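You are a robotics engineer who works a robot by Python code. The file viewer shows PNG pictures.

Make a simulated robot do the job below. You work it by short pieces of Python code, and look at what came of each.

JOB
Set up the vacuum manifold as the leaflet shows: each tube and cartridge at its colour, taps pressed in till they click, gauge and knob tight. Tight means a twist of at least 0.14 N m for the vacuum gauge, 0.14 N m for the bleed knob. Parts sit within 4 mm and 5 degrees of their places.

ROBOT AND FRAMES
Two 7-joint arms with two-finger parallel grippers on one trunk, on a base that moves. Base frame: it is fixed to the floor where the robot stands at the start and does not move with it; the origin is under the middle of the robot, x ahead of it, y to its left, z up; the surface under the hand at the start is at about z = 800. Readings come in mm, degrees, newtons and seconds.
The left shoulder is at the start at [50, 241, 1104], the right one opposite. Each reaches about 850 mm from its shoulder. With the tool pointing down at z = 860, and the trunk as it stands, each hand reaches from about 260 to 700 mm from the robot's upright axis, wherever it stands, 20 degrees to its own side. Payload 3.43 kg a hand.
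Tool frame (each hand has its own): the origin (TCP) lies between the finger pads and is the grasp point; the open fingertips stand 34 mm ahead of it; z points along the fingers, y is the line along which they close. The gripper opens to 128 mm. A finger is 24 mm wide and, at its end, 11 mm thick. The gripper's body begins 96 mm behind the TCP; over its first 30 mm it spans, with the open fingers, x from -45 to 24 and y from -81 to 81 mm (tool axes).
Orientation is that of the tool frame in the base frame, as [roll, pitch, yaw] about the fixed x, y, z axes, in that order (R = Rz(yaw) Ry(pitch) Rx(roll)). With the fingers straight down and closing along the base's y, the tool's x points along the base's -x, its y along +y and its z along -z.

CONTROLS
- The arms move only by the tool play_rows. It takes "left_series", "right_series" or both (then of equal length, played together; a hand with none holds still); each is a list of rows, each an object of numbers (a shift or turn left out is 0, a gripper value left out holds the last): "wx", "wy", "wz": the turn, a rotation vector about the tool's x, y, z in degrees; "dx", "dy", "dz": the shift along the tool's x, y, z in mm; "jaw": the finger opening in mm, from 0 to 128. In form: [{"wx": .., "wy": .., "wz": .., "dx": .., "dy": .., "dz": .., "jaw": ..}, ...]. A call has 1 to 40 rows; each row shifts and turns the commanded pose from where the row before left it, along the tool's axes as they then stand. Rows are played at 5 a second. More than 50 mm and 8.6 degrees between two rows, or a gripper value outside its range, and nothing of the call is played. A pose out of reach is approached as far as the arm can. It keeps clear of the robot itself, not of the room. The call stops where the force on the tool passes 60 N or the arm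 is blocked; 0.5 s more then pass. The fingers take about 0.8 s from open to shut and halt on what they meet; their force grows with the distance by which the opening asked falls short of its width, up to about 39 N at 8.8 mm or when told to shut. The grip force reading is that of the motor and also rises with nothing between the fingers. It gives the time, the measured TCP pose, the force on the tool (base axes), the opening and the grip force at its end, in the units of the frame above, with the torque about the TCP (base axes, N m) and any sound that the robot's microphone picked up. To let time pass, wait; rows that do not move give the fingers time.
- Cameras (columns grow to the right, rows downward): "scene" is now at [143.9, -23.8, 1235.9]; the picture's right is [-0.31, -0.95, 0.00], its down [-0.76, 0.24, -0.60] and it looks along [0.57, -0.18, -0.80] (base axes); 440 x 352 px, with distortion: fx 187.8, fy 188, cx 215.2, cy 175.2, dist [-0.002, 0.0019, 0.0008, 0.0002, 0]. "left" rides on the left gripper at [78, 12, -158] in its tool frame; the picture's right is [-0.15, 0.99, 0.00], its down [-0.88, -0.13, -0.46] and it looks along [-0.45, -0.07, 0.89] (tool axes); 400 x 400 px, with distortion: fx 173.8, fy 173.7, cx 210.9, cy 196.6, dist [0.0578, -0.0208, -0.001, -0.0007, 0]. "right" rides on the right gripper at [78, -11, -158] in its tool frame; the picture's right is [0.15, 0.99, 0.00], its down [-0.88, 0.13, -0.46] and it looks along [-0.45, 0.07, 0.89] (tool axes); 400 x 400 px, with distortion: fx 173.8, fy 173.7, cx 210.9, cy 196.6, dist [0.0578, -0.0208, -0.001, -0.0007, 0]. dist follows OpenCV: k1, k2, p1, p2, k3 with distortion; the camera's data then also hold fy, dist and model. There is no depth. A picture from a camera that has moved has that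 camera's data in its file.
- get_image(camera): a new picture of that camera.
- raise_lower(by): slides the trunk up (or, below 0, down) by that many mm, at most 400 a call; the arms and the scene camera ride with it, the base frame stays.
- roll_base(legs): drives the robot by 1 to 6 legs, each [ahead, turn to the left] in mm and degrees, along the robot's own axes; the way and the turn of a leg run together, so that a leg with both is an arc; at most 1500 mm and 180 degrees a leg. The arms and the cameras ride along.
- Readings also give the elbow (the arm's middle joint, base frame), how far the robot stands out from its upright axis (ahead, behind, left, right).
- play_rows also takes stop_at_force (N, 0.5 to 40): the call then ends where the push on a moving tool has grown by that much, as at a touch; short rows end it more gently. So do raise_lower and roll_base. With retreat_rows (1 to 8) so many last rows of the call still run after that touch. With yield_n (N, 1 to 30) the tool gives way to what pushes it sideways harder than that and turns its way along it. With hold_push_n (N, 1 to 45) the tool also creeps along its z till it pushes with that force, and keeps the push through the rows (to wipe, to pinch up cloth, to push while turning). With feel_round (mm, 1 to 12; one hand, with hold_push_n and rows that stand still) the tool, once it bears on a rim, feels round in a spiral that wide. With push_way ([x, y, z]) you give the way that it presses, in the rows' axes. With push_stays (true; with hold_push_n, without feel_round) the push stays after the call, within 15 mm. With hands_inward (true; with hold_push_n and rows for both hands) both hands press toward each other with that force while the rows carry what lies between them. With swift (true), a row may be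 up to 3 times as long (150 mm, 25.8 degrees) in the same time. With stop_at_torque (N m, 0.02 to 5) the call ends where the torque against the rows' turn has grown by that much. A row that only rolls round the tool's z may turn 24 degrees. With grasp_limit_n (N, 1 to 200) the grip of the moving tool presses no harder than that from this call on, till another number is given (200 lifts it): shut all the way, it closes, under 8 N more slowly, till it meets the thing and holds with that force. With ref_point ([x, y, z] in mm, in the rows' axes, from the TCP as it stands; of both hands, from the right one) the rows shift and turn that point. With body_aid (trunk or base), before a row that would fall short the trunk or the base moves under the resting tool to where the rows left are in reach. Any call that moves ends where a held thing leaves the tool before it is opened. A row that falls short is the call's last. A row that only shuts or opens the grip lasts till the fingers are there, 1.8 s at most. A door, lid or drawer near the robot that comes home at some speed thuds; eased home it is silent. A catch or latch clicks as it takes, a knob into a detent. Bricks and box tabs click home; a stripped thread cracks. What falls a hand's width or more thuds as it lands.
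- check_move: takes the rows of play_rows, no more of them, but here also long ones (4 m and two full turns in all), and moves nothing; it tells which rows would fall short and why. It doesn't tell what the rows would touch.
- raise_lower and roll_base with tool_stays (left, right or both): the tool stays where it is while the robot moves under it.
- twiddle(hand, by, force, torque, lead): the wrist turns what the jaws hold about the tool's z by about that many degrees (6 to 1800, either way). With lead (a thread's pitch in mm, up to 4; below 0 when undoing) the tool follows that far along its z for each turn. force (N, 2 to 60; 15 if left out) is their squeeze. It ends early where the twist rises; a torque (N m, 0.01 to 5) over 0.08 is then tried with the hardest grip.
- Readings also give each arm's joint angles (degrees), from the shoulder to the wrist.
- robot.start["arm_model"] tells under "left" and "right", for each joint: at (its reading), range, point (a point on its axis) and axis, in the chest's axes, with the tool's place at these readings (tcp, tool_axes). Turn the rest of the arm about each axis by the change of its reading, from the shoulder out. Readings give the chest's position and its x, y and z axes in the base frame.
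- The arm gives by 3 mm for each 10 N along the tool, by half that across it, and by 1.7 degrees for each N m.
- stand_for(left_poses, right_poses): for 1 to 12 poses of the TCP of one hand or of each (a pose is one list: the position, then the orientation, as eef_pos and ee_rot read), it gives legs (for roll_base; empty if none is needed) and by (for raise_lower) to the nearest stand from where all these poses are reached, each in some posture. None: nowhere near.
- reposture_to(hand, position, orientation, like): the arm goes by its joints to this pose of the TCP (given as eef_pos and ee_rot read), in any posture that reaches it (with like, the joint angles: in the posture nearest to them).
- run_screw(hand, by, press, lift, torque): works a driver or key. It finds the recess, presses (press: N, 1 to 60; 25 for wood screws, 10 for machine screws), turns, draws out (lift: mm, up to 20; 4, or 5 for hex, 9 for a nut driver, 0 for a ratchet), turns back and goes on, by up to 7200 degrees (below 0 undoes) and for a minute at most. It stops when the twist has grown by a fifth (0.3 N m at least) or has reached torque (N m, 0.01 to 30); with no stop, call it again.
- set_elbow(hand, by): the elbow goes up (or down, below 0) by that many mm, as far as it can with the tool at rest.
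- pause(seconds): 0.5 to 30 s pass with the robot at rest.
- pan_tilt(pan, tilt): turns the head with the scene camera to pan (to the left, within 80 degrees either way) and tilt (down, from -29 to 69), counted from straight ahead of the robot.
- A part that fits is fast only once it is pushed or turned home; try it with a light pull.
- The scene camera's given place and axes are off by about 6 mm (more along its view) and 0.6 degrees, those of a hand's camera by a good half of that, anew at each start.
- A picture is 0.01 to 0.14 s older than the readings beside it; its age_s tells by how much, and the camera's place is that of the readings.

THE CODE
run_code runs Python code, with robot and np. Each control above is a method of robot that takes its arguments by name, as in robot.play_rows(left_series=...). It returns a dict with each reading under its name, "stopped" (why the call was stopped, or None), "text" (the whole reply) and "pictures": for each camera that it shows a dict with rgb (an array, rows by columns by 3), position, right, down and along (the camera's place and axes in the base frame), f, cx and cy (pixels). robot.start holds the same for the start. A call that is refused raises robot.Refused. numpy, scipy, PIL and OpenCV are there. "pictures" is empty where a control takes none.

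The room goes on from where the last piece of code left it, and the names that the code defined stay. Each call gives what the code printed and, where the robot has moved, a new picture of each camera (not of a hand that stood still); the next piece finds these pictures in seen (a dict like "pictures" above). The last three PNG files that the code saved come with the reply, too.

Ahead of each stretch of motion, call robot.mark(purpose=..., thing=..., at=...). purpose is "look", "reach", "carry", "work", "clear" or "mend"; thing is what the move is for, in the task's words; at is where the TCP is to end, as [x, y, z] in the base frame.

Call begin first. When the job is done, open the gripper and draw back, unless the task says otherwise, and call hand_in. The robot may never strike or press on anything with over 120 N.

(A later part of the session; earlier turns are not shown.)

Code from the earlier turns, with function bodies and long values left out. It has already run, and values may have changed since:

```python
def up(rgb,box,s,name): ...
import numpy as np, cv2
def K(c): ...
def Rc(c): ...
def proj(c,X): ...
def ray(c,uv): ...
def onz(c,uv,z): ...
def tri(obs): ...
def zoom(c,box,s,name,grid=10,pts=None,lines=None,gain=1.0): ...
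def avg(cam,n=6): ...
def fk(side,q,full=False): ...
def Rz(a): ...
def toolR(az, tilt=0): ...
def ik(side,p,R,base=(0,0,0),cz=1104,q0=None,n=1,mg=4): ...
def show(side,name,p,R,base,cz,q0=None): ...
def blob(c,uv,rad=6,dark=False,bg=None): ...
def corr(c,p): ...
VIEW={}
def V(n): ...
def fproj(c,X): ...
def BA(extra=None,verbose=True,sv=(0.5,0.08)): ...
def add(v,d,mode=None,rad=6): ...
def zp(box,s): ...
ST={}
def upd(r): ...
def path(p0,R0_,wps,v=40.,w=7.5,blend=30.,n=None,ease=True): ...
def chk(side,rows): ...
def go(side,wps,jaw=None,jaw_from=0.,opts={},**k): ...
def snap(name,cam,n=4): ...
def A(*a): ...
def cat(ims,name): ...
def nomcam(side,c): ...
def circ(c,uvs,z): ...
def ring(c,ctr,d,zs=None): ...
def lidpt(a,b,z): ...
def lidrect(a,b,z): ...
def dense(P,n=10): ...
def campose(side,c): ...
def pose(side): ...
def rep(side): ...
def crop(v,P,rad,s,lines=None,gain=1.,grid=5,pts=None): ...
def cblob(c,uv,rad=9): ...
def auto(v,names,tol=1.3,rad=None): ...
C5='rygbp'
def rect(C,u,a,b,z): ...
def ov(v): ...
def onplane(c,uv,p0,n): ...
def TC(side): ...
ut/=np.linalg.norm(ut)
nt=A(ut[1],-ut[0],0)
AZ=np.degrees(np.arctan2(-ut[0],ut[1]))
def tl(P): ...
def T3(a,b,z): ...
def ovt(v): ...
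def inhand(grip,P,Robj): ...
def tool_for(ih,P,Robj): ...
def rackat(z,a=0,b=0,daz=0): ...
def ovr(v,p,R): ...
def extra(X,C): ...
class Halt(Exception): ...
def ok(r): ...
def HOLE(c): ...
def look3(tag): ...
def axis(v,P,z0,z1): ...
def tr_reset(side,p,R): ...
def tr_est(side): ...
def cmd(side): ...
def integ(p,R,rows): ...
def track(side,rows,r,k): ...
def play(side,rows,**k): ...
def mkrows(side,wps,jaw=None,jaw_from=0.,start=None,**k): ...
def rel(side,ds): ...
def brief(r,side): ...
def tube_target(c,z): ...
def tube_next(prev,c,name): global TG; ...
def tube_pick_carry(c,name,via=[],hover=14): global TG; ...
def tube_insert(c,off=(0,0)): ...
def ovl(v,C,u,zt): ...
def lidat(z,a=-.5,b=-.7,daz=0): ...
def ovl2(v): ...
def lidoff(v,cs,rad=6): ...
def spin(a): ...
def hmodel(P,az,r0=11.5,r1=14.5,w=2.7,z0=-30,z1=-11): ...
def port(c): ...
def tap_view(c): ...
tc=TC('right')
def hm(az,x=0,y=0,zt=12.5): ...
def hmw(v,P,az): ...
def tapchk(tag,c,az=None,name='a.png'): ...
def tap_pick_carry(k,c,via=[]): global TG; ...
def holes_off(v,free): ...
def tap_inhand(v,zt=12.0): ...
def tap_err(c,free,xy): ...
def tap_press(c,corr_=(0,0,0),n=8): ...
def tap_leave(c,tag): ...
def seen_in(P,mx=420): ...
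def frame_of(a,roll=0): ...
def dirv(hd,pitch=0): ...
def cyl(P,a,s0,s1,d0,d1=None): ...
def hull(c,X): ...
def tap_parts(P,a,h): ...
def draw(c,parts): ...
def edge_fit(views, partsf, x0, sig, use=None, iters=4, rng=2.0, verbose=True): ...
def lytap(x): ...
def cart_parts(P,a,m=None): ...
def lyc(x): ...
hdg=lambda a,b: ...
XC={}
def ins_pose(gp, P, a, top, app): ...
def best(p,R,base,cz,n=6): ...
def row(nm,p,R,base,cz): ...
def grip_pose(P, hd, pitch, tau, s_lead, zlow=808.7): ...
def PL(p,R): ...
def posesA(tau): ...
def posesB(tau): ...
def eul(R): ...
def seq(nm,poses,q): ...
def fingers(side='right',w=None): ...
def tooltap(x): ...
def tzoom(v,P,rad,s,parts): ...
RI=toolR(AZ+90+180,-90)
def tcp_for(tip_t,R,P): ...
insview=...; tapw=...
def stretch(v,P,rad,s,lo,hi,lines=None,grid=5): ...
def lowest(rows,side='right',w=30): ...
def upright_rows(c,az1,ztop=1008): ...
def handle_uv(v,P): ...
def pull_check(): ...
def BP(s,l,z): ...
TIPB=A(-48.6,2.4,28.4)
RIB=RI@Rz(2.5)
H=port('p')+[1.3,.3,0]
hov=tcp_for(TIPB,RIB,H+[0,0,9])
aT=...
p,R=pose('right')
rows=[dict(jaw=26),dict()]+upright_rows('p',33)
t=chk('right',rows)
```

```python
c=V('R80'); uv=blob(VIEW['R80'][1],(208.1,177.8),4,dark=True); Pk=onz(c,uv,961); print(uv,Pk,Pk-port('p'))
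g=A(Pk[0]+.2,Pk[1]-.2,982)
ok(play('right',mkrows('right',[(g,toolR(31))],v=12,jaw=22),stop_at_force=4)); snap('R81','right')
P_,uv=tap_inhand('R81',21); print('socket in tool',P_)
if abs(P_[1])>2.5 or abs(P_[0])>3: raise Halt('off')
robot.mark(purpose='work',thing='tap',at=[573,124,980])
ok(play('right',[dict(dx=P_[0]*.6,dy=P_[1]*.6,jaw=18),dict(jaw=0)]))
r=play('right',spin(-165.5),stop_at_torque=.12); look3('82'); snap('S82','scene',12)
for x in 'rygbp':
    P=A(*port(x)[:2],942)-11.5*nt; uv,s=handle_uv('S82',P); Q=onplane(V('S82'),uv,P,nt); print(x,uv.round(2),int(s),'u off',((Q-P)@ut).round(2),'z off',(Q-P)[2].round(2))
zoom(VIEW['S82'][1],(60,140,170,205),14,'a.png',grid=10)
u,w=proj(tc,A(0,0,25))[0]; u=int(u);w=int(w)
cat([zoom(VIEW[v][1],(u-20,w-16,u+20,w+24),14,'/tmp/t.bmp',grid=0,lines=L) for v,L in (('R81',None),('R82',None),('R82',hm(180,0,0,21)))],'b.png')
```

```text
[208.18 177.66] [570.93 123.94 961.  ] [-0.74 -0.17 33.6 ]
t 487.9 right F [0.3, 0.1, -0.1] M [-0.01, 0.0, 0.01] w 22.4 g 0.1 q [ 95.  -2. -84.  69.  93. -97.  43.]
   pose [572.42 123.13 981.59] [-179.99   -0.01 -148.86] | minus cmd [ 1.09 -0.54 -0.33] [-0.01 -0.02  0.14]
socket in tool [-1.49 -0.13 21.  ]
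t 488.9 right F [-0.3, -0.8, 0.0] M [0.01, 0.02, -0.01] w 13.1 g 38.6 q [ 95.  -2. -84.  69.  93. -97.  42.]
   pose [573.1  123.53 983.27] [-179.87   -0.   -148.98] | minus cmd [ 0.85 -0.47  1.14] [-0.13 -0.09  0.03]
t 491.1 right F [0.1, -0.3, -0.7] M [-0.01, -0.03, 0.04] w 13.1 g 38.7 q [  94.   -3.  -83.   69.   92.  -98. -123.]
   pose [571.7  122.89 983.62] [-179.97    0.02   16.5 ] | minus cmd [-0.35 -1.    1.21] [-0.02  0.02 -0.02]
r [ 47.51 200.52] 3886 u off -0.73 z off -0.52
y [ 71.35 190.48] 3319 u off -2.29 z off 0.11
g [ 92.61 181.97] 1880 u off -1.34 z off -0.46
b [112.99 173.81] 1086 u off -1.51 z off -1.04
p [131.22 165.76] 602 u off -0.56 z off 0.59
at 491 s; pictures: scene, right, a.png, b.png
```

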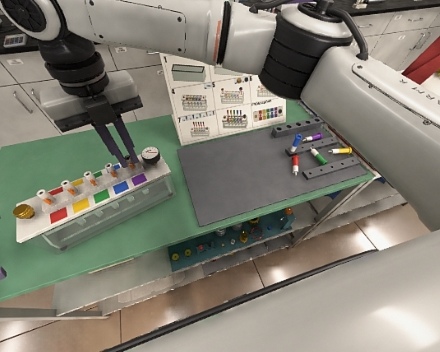

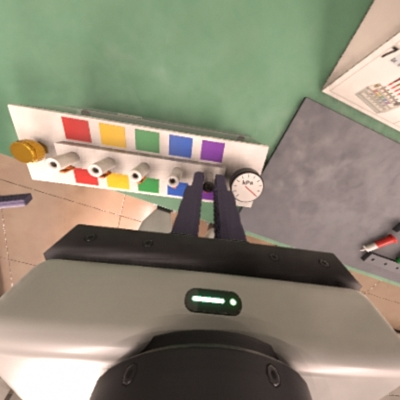

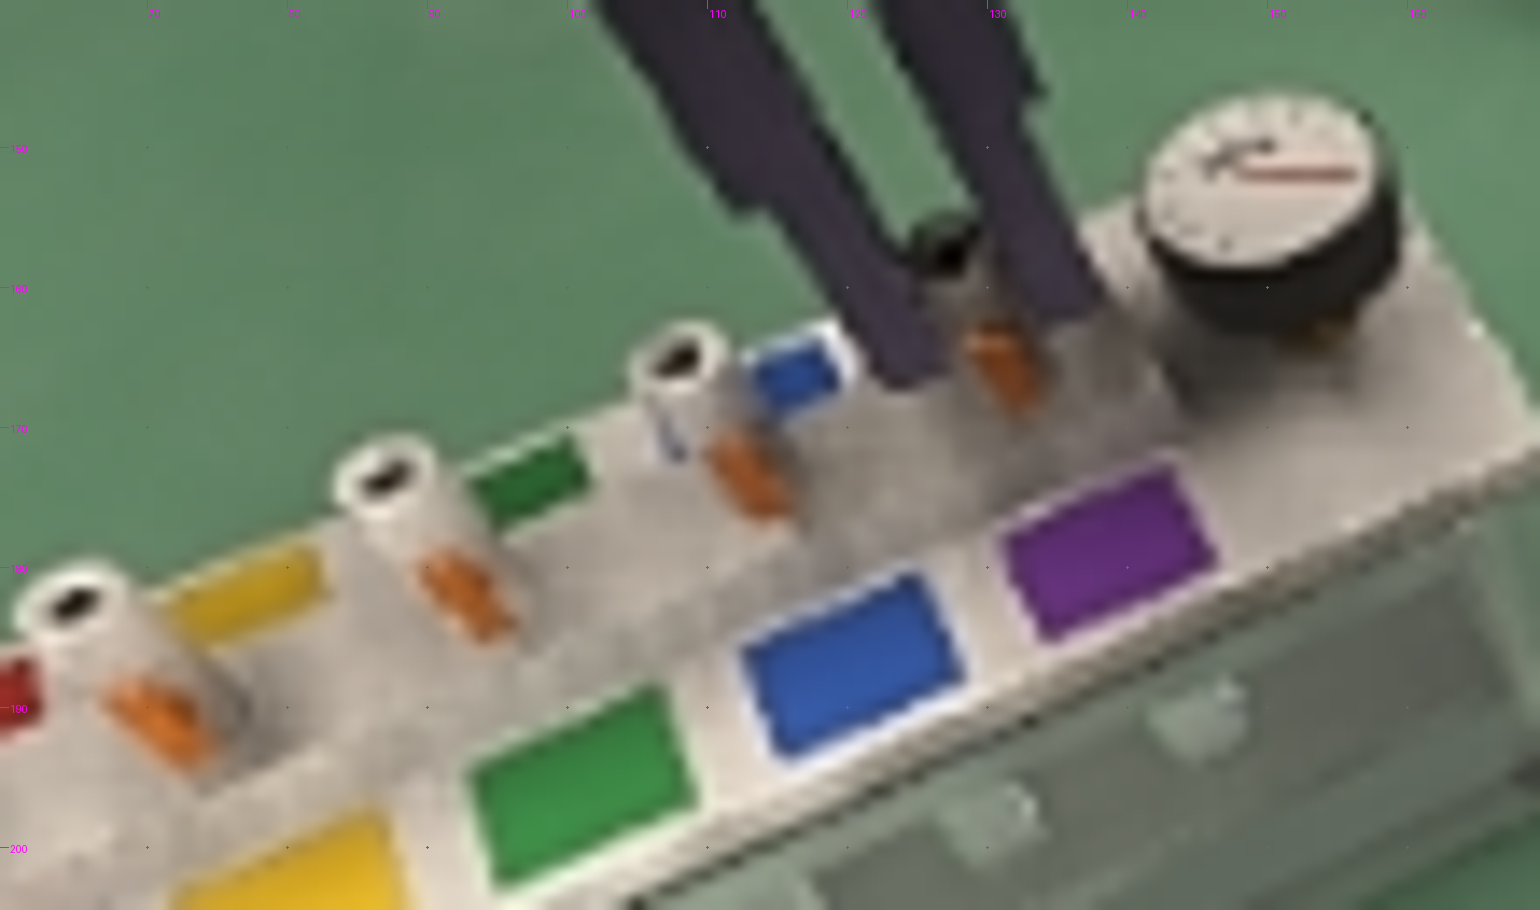

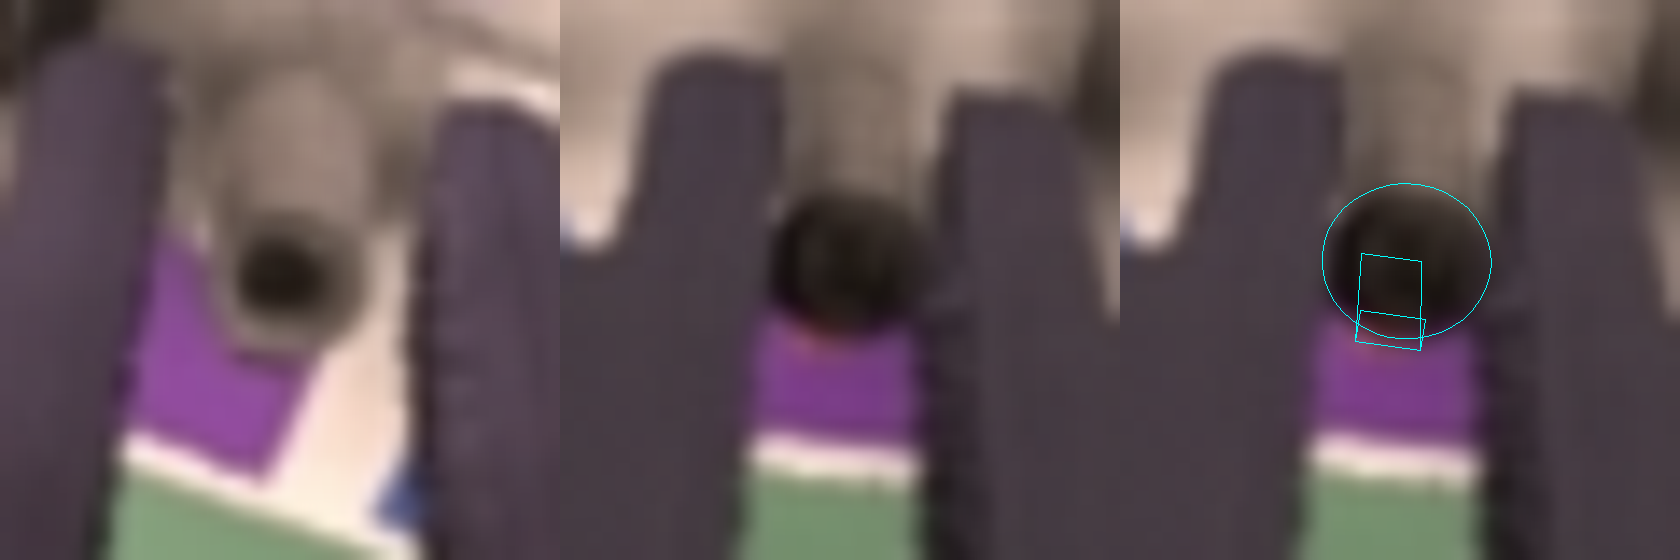

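```python
ok(play('right',[dict(wz=-4)]))
r=play('right',[dict(dz=1.5)]*6,stop_at_force=9)
if 'snap' not in r['text']: raise Halt('no snap')
r=play('right',rel('right',[[0,0,.35]]*6),stop_at_force=1.8)
```

```text
t 491.6 right F [0.3, -0.5, 0.2] M [-0.02, -0.01, -0.03] w 13.1 g 39.2 q [  94.   -3.  -83.   69.   91.  -98. -127.]
   pose [571.71 123.5  983.34] [-179.98   -0.04   20.43] | minus cmd [-0.33 -0.35  0.8 ] [-0.01 -0.04 -0.08]
t 493.2 right F [2.5, -0.9, -0.2] M [0.05, 0.02, 0.05] w 13.1 g 39.2 q [  94.   -3.  -82.   69.   91.  -98. -127.]
    heard: snap
    stopped in row 6 (right hand): the force on the tool changed by as much as was asked; the commanded pose now lies on the row's line, as far along as the tool got
   pose [571.73 123.97 982.15] [179.95  -0.12  20.37] | minus cmd [ 0.  0. -0.] [-0.05 -0.12 -0.14]
t 495.0 right F [3.3, -0.1, -0.2] M [0.04, -0.02, 0.0] w 13.1 g 39.4 q [  94.   -3.  -82.   69.   91.  -98. -127.]
    stopped in row 6 (right hand): the force on the tool changed by as much as was asked; the commanded pose now lies on the row's line, as far along as the tool got
   pose [571.69 124.   982.14] [179.93  -0.13  20.39] | minus cmd [ 0.5  -0.02 -0.06] [-0.09 -0.15 -0.12]
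at 495 s; pictures: scene, right
```

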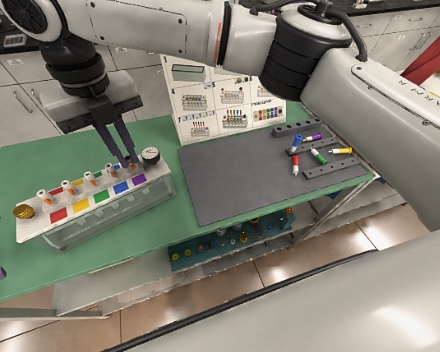

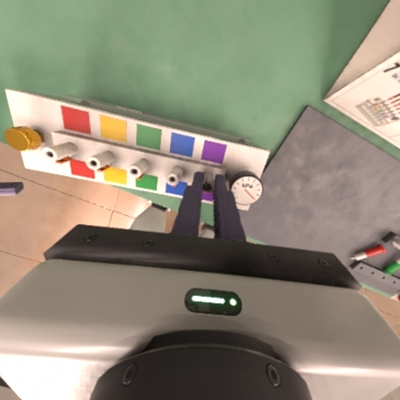

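```python
robot.mark(purpose='clear',thing='tap',at=[572,124,1010])
ok(play('right',[dict(jaw=20)]+[dict()]+[dict(dz=-5),dict(dz=-10),dict(dz=-9),dict(dz=-4)])); look3('83'); tapchk('83','p',name='b.png')
TAU=dict(r=9,y=9,p=9,g=17)
def cart_hover(c,via,tag,jaw=28):
    x=XC[c]; gp=grip_pose(x[:3],x[3],x[4],TAU[c],35,808.6); zt=gp[1][:,2]
    robot.mark(purpose='reach',thing={'r':'red','y':'yellow','g':'green','p':'purple'}[c]+' cartridge',at=gp[0].round().tolist())
    rows=mkrows('right',via+[(gp[0]-zt*95,gp[1]),(gp[0]-zt*32,gp[1])],jaw=jaw,jaw_from=.2,v=40,w=8,blend=40)
    t=chk('right',rows+[dict(dz=33)]); print(len(rows),t)
    if 'every row' not in t: raise Halt('reach')
    ok(play('right',rows)); look3(tag); v='R'+tag
    x2=edge_fit([v],lyc,x,A(3,3,.2,4,.2)); print('was',x.round(1))
    cat([crop(v,A(*x[:3])+dirv(x[3])*33,40,8,lines=L,grid=0) for L in (None,draw(V(v),lyc(x2)))],'a.png'); return x2
x2=cart_hover('r',[((580,-60,1005),toolR(185,2))],'84')
```

```text
t 496.9 right F [-0.2, 0.4, 0.8] M [-0.01, -0.01, 0.0] w 20.3 g 0.1 q [  96.   -3.  -80.   67.   92. -101. -127.]
   pose [ 570.53  123.77 1009.8 ] [179.97  -0.15  20.43] | minus cmd [-0.33 -0.1  -0.2 ] [-0.05 -0.14 -0.08]
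16 every row is in reach
t 500.5 right F [0.6, 0.0, 0.3] M [0.02, 0.0, 0.01] w 28.2 g 0.1 q [  82.   66.  -87.   89.   94.  -92. -127.]
   pose [ 561.77 -343.69  874.67] [-179.96    8.96  -28.57] | minus cmd [-1.78  0.03 -0.68] [ 0.02 -0.05 -0.13]
[ 573.66 -350.31  816.8   151.76   -3.02] n 64 rms 0.72
was [ 575.8 -349.8  816.8  151.6   -3. ]
at 501 s; pictures: scene, right, b.png, a.png
```

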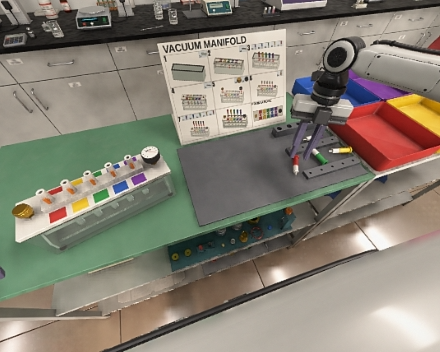

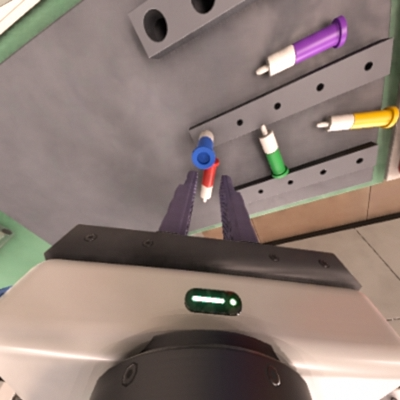

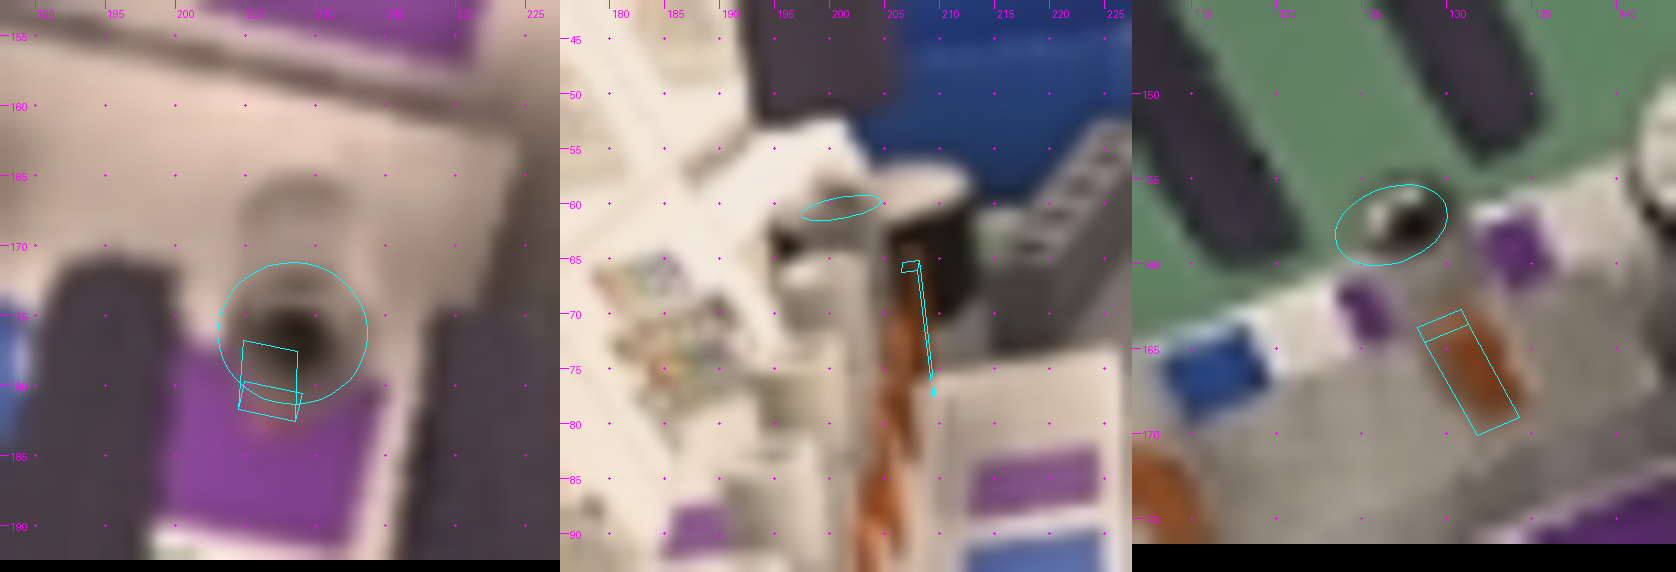

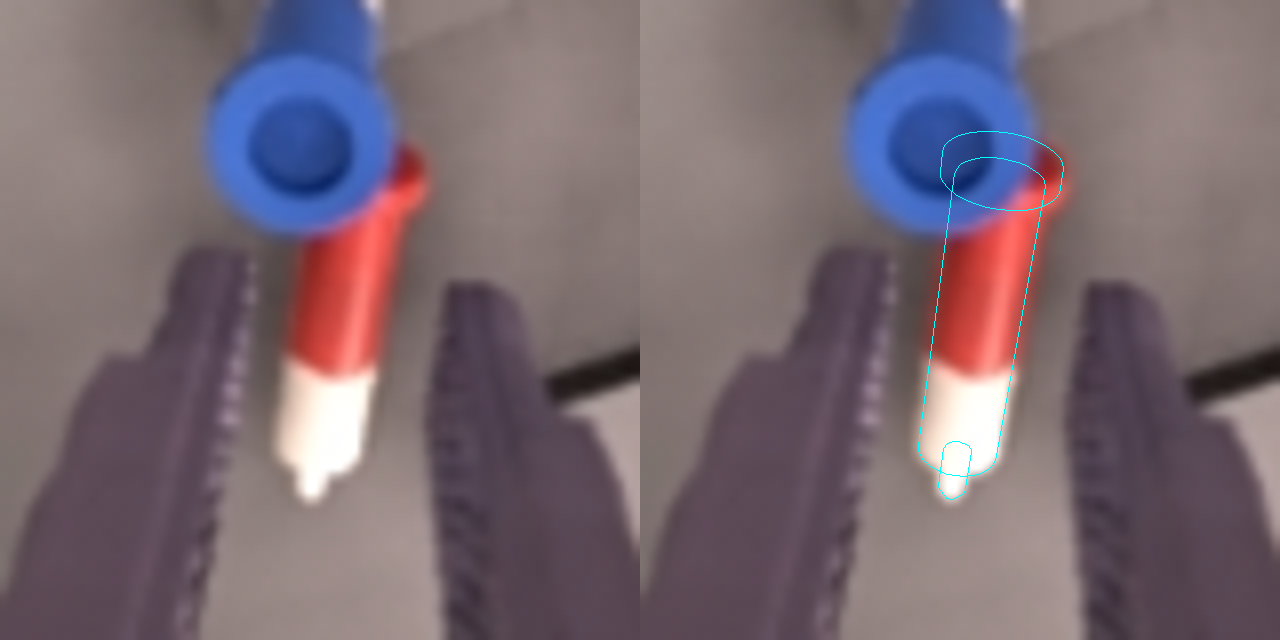

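```python
CN={'r':'red','y':'yellow','g':'green','p':'purple','b':'blue'}
def cart_grip(c,x,tag):
    global CIH
    XC[c]=x.copy(); gp=grip_pose(x[:3],x[3],x[4],TAU[c],35,808.6)
    pm,_=pose('right'); pc,_=cmd('right'); off=(pc-pm)*.6; off[2]=0
    r=play('right',mkrows('right',[(gp[0]+off,gp[1])],v=9),stop_at_force=4)
    if r['stopped'] and pose('right')[0][2]>gp[0][2]+2: raise Halt('early touch')
    if r['stopped']: play('right',[dict(dz=-.7)])
    ok(play('right',[dict(jaw=19),dict(jaw=0)])); snap('R'+tag+'g','right'); G=pose('right'); Gc=cmd('right')
    if not 12<ST['right_width']<16.5: raise Halt('width')
    p=(G[0]+Gc[0])/2; R=G[1]; a=R.T@dirv(x[3],x[4]); P=R.T@(x[:3]-p); print('in hand top',P,'axis',a,'tip',P+a*71)
    a[1]=0; P[1]=0; CIH=(P,a/np.linalg.norm(a))
    H=port(c); robot.mark(purpose='carry',thing=CN[c]+' cartridge',at=(A(H[0],H[1],1002)-28*ut).round().tolist())
    ok(play('right',rel('right',[[0,0,3],[0,0,6],[0,0,9]]))); look3(tag)
    cat([tzoom(v,CIH[0]+CIH[1]*35,36,8,cart_parts(*CIH)) for v in('R'+tag+'g','R'+tag)]+[tzoom('R'+tag,CIH[0]+CIH[1]*35,36,8,None)],'a.png')
cart_grip('r',x2,'85')
```

```text
t 502.5 right F [0.5, -0.4, 0.3] M [-0.04, 0.01, 0.0] w 28.2 g 0.0 q [  79.   66.  -88.   88.   93.  -88. -127.]
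   pose [ 559.42 -343.16  842.77] [-179.98    9.07  -28.59] | minus cmd [ 0.36 -0.96 -0.92] [ 0.04  0.06 -0.33]
t 503.2 right F [-0.3, 0.0, 0.3] M [0.03, 0.06, 0.04] w 13.7 g 38.9 q [  79.   66.  -88.   89.   93.  -88. -127.]
    right_mean force: [-0.1, 0.09, 0.56]
   pose [ 560.15 -343.58  844.31] [-179.93    8.99  -28.56] | minus cmd [ 0.96 -1.1   0.48] [ 0.05 -0.02 -0.28]
in hand top [19.83 -0.27 24.47] axis [-0.98  0.01  0.21] tip [-49.62   0.16  39.24]
t 504.3 right F [-0.1, 0.9, 0.0] M [0.04, 0.03, 0.02] w 13.7 g 38.8 q [  80.   66.  -86.   89.   94.  -90. -127.]
   pose [ 558.91 -343.52  862.84] [-179.87    9.06  -28.64] | minus cmd [-0.08 -0.85  0.79] [ 0.16  0.02 -0.31]
at 504 s; pictures: scene, right, a.png
```

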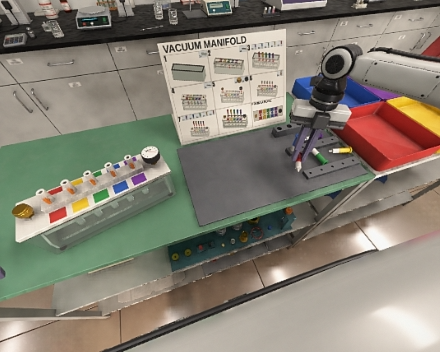

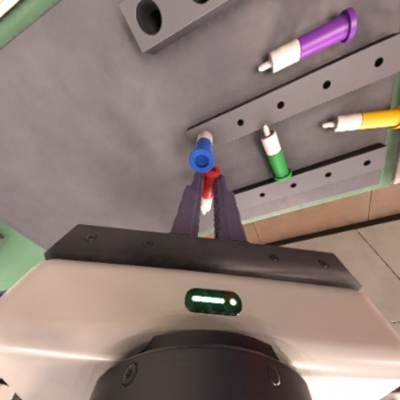

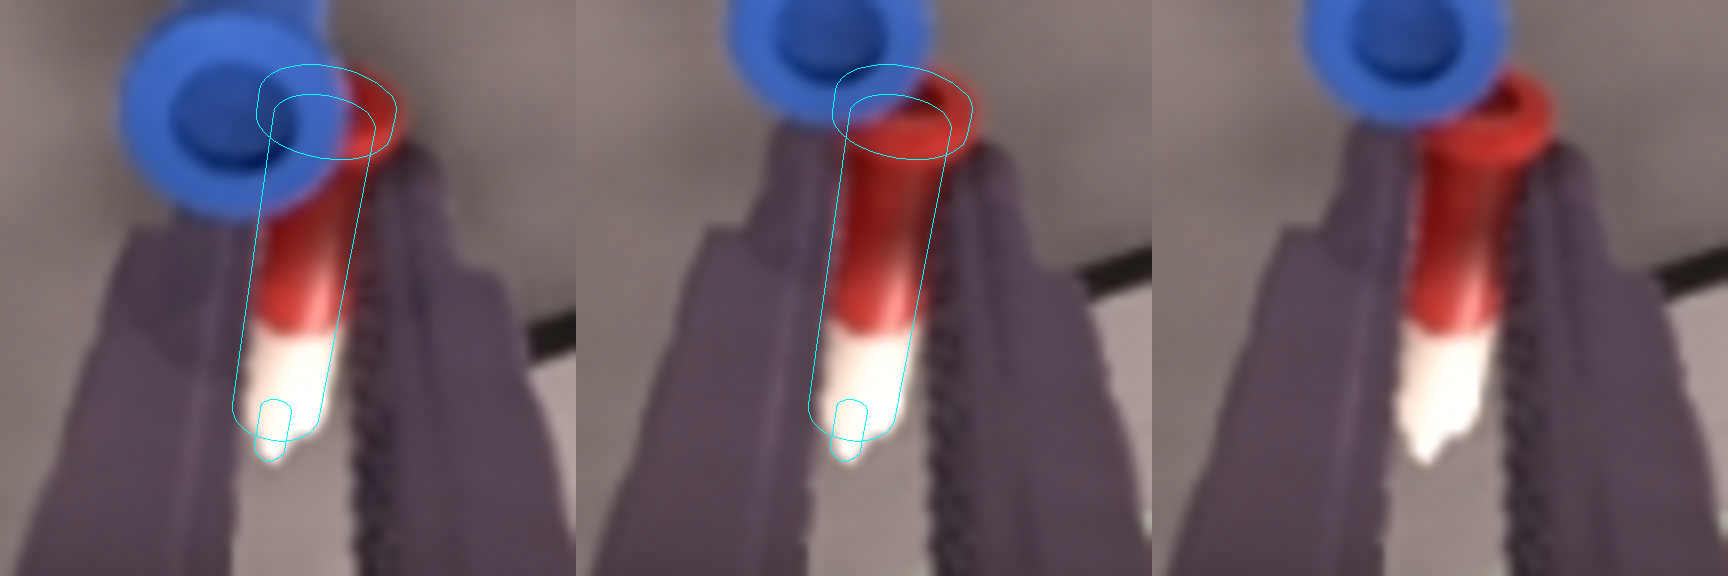

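```python
def sock(c): H=port(c); return A(H[0]+1.2,H[1]+.4,961.)
def cartw():
    p,R=pose('right'); return cart_parts(p+R@CIH[0],R@CIH[1])
def cview(tag,c,zc=12):
    S=sock(c); P=S+[0,0,zc]; parts=cartw(); spec=(('R',22,13),('L',24,12),('S',18,16))
    cat([crop(v+tag,P,rad,s,lines=draw(V(v+tag),parts)+[axis(v+tag,S,961,1020),ring(V(v+tag),S,7),ring(V(v+tag),S,14)],grid=0) for v,rad,s in spec],'a.png')
    cat([crop(v+tag,P,rad,s) for v,rad,s in spec],'b.png')
    p,R=pose('right'); print('tip - socket (u,n,z)',(tl(p+R@(CIH[0]+CIH[1]*71))-tl(S)).round(1))
def cart_carry(c,tag,zup=935):
    global RCI
    tilt=np.degrees(np.arccos(CIH[1][2])); RCI=toolR(AZ-90,-tilt); tip=CIH[0]+CIH[1]*71
    hov=tcp_for(tip,RCI,sock(c)+[0,0,9]); p,R=cmd('right'); a0=XC[c][3]; t0_=TAU[c]; a1=AZ-90
    end=hov+[0,0,18]; P1=A(p[0]-8,p[1]+5,zup); P3=A(600,-30,end[2]+4)
    f=lambda s,t:toolR(a0+(a1-a0)*s,t)
    wps=[(P1,R),(P1*.65+P3*.35+[0,0,25],f(.4,0)),(P1*.3+P3*.7+[0,0,15],f(.8,-15)),(P3,f(.95,-tilt*.8)),(end,RCI),(hov,RCI)]
    for v,w in ((28,7.6),(34,8.0),(38,8.3)):
        rows=mkrows('right',wps,v=v,w=w,blend=22)
        if len(rows)<=39: break
    t=chk('right',rows+[dict(dx=-22)]) if len(rows)<40 else chk('right',rows[:40]); print(len(rows),hov.round(1),t)
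    if 'every row' not in t: raise Halt('reach')
    ok(play('right',rows[:40]))
    if len(rows)>40: ok(play('right',rows[40:]))
    look3(tag); cview(tag,c)
cart_carry('r','86')
```

```text
41 [ 534.6  258.  1026.7] every row is in reach
t 512.8 right F [-0.3, 0.4, -0.3] M [-0.01, 0.02, 0.02] w 13.7 g 39.1 q [ 73.  11. -78.  77. 139. -44. 110.]
   pose [ 533.16  256.89 1040.68] [179.86 -78.22 106.69] | minus cmd [-1.08 -0.42  0.84] [0.18 0.05 0.03]
t 513.3 right F [0.6, -0.4, 0.0] M [-0.01, -0.02, -0.01] w 13.7 g 38.4 q [ 72.  11. -78.  77. 139. -44. 109.]
   pose [ 533.47  256.82 1026.73] [-179.79  -78.24  106.28] | minus cmd [-0.52 -0.84 -0.35] [ 0.18  0.12 -0.05]
tip - socket (u,n,z) [[-0.5 -1.5  9.2]]
at 513 s; pictures: scene, right, a.png, b.png
```

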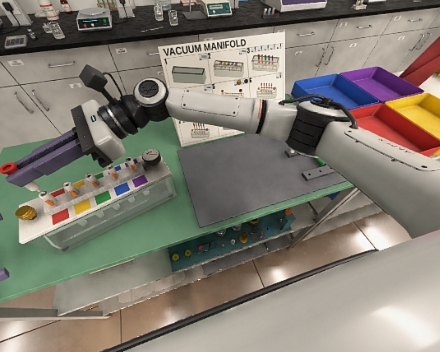

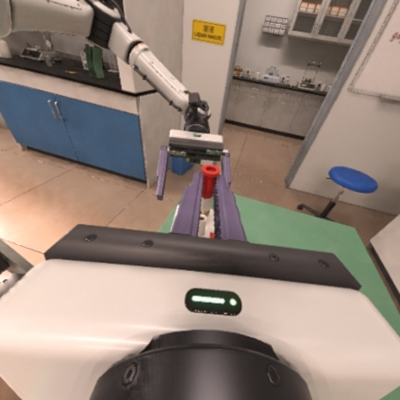

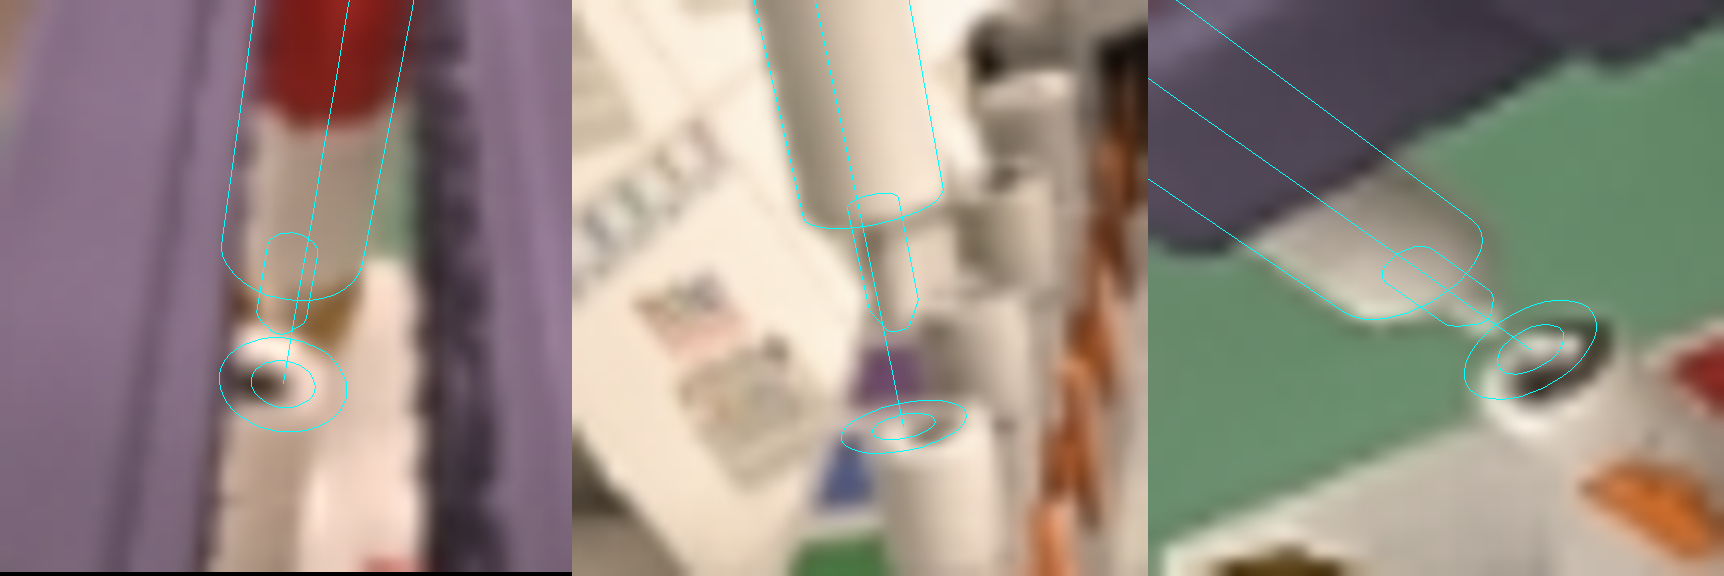

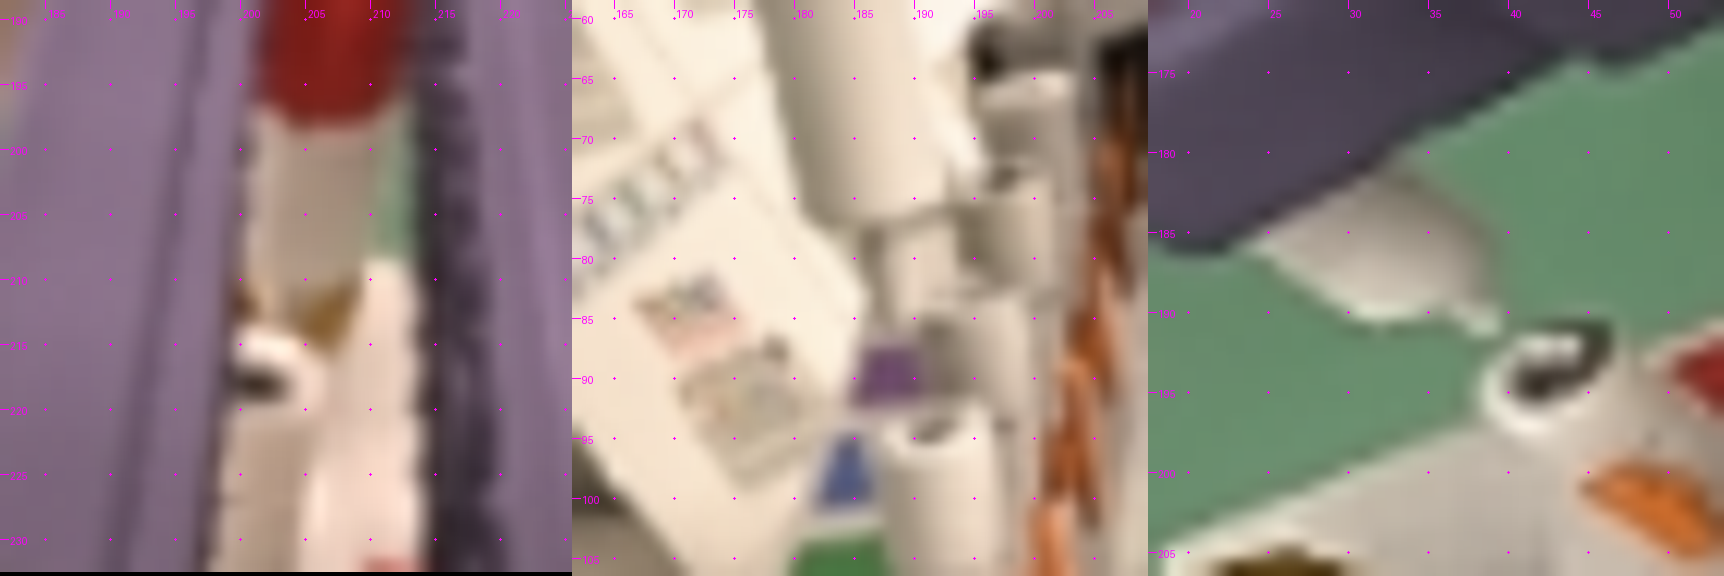

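```python
def patches(v):
    c=V(v); out={}
    for i,x in enumerate(C5):
        P=T3(41.72*(2-i),-29,913); uv=cblob(VIEW[v][1],proj(c,P)[0],rad=13); out[x]=onz(c,uv,913)
    return out
for v in ('S62','S69','S71','S72','S77','S80','S82','S83','S84','S86'):
    o=patches(v); print(v,[ (tl(o[x])[0,:2]).round(1).tolist() for x in C5], V(v)['position'].round(1))
cat([zoom(VIEW[v][1],(10,190,110,260),8,'/tmp/t.bmp',grid=10,gain=1.2) for v in ('S62','S86')],'a.png')
cat([zoom(VIEW[v][1],(120,150,200,215),10,'/tmp/t.bmp',grid=10,gain=1.2) for v in ('S62','S86')],'b.png')
cat([zoom(VIEW[v][1],(130,100,270,220),6,'/tmp/t.bmp',grid=10) for v in ('L62','L86')],'c.png')
```

```text
S62 [[82.6, -30.9], [40.5, -31.3], [-1.2, -31.6], [-43.3, -31.6], [-85.3, -31.8]] [ 252.    13.5 1272.6]
S69 [[82.5, -30.8], [40.5, -31.0], [-1.2, -31.5], [-43.1, -31.5], [-85.4, -31.9]] [ 252.    13.3 1272.7]
S71 [[82.5, -30.9], [40.5, -31.1], [-1.4, -31.6], [-43.3, -31.7], [-85.3, -32.1]] [ 252.2   13.4 1271.3]
S72 [[82.8, -32.8], [40.8, -32.7], [-1.0, -32.7], [-42.8, -32.5], [-85.1, -32.5]] [ 252.    13.5 1271.3]
S77 [[82.7, -32.6], [40.7, -32.4], [-1.2, -32.8], [-43.0, -32.5], [-85.2, -32.4]] [ 252.1   13.4 1270.6]
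S80 [[82.9, -32.8], [40.7, -32.6], [-1.0, -32.7], [-43.0, -32.4], [-84.9, -32.2]] [ 251.9   13.6 1272. ]
S82 [[82.9, -32.8], [40.9, -32.7], [-1.0, -32.9], [-43.0, -32.6], [-84.9, -32.5]] [ 252.    13.5 1270.3]
S83 [[82.8, -32.8], [40.8, -32.8], [-1.0, -32.9], [-42.9, -32.6], [-84.8, -32.6]] [ 252.    13.6 1270.3]
S84 [[82.8, -32.7], [40.8, -32.6], [-1.2, -32.9], [-43.0, -32.8], [-85.0, -32.6]] [ 252.    13.4 1268.2]
S86 [[83.1, -33.0], [41.0, -33.2], [-1.2, -33.1], [-43.1, -32.8], [-84.4, -32.7]] [ 252.    13.5 1276. ]
at 513 s; pictures: a.png, b.png, c.png
```

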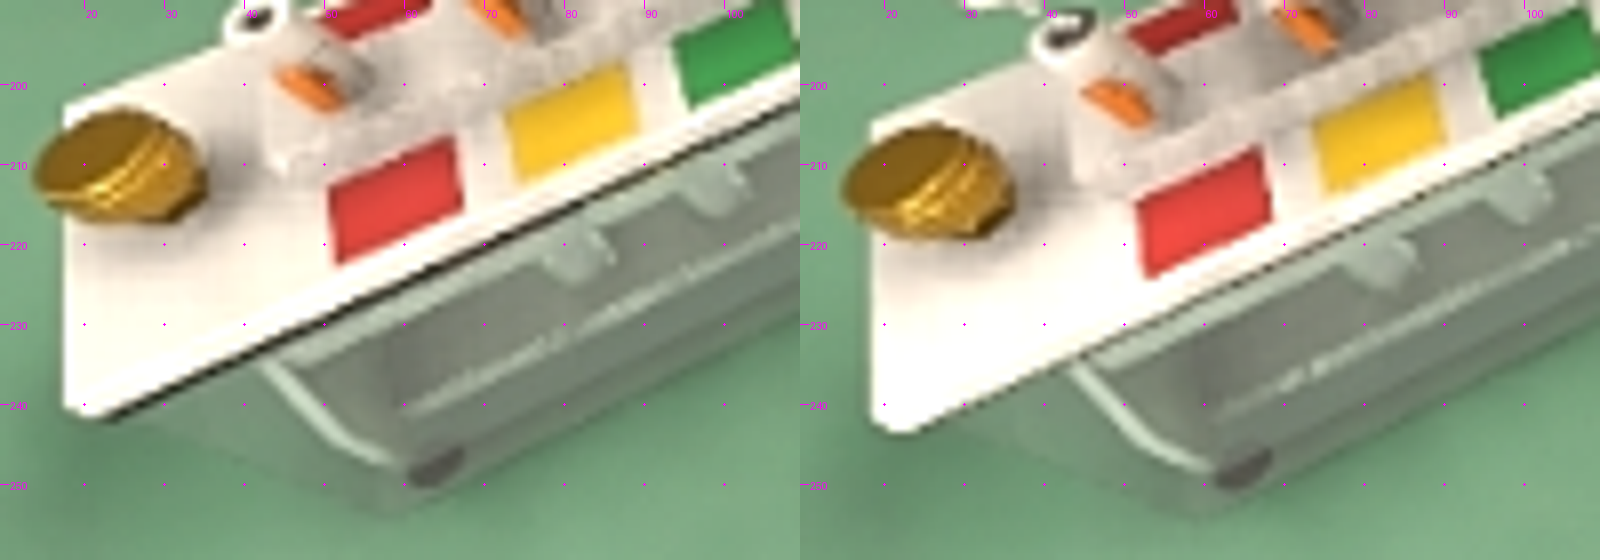

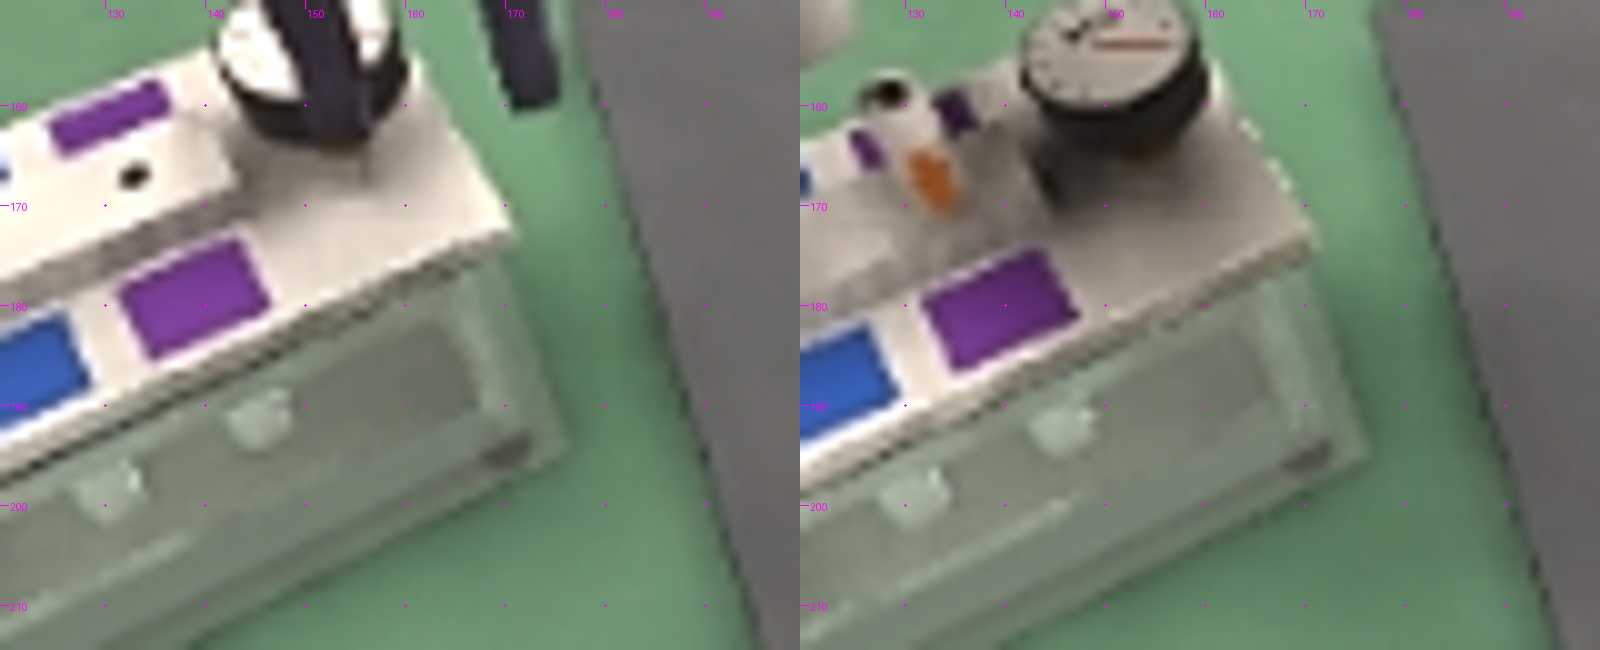

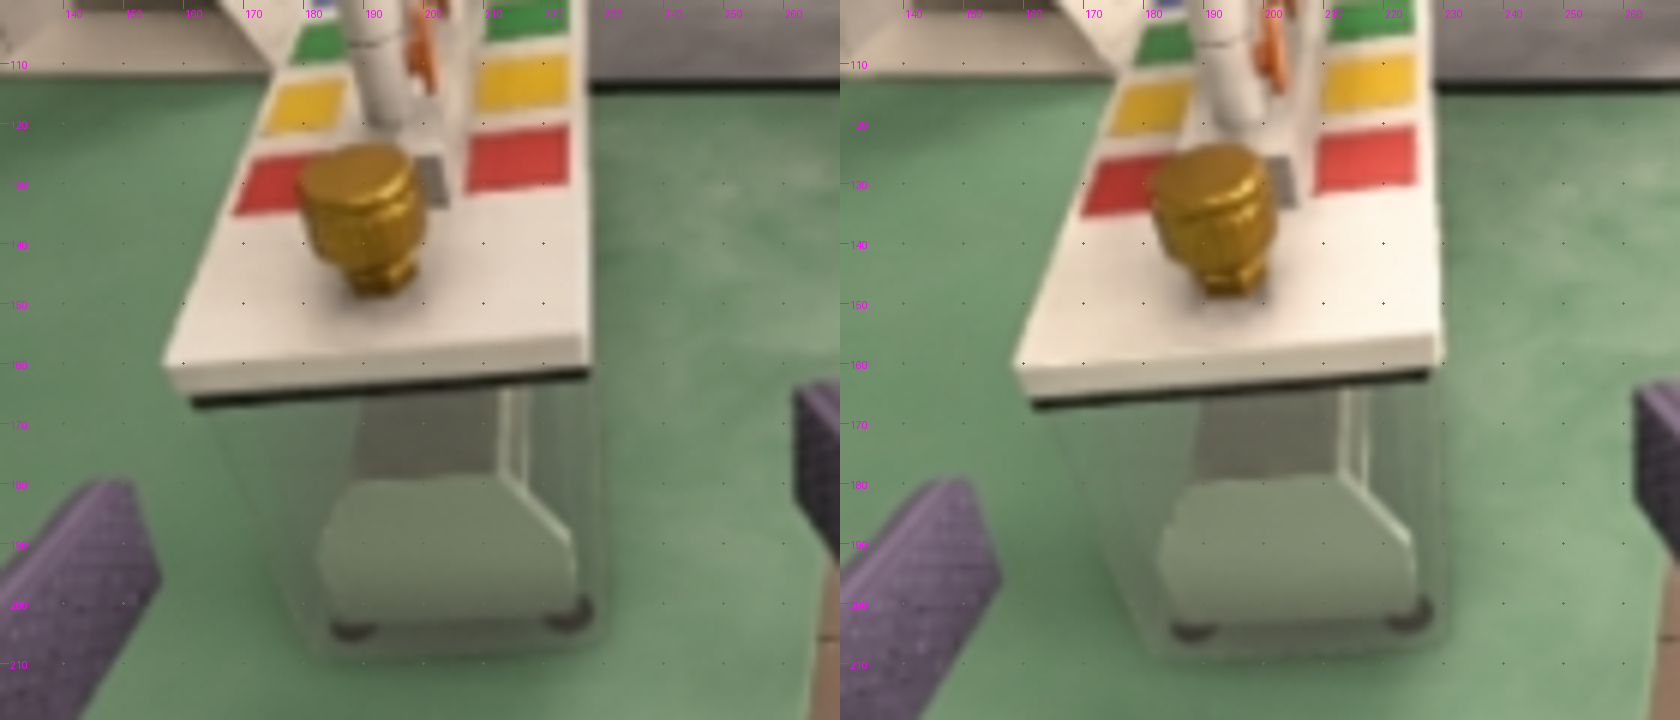

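```python
S_,e=tri([(V('R86'),(201.2,217.8)),(V('L86'),(191.5,94.2)),(V('S86'),(42.6,194.0))]); print(tl(S_),e)
T_,e=tri([(V('R86'),(203.2,213.8)),(V('L86'),(188.3,86.0)),(V('S86'),(39.0,191.2))]); print(tl(T_),e)
p,R=pose('right'); print('model tip',tl(p+R@(CIH[0]+CIH[1]*71)),'assumed socket',tl(sock('r')))
for v,uv in (('R86',(201.2,217.8)),('L86',(191.5,94.2)),('S86',(42.6,194.0))): print(v,tl(onz(V(v),uv,961)))
```

```text
[[ 82.96  -2.56 960.11]] [0.8, 0.4, 1.0]
[[ 82.86  -0.83 969.13]] [0.5, 1.0, 1.4]
model tip [[ 82.67  -0.8  970.16]] assumed socket [[ 83.18   0.66 961.  ]]
R86 [[ 83.11  -2.31 961.  ]]
L86 [[ 84.78  -2.69 961.  ]]
S86 [[ 81.54  -4.83 961.  ]]
at 513 s; pictures: none, as the robot has not moved
```

```python
SOCK={c:T3(41.6*(2-i)-.2,-2.3+.25*i,960.5) for i,c in enumerate(C5)}
def sock(c): return SOCK[c].copy()
def tipnow(): p,R=pose('right'); return p+R@(CIH[0]+CIH[1]*71)
def cart_push(c,du,dn,tag,f=5):
    robot.mark(purpose='work',thing=CN[c]+' cartridge',at=(pose('right')[0]+[0,0,-20]).round().tolist())
    rows=rel('right',[du*ut+dn*nt+[0,0,-3],[0,0,-3]]+[[0,0,-2]]*10)
    r=play('right',rows,stop_at_force=f); look3(tag); cview(tag,c); return r
r=cart_push('r',0,-1.7,'87')
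```

```text
t 516.2 right F [-0.2, 0.2, 1.7] M [0.0, 0.01, 0.03] w 13.7 g 38.7 q [ 69.  10. -78.  76. 138. -44. 106.]
    stopped in row 12 (right hand): the force on the tool changed by as much as was asked; the commanded pose now lies on the row's line, as far along as the tool got
   pose [ 534.56  257.05 1005.11] [-179.13  -78.08  105.66] | minus cmd [0. 0. 0.] [-0.02  0.2  -0.02]
tip - socket (u,n,z) [[ -0.6   2.5 -12. ]]
at 516 s; pictures: scene, right, a.png, b.png
```

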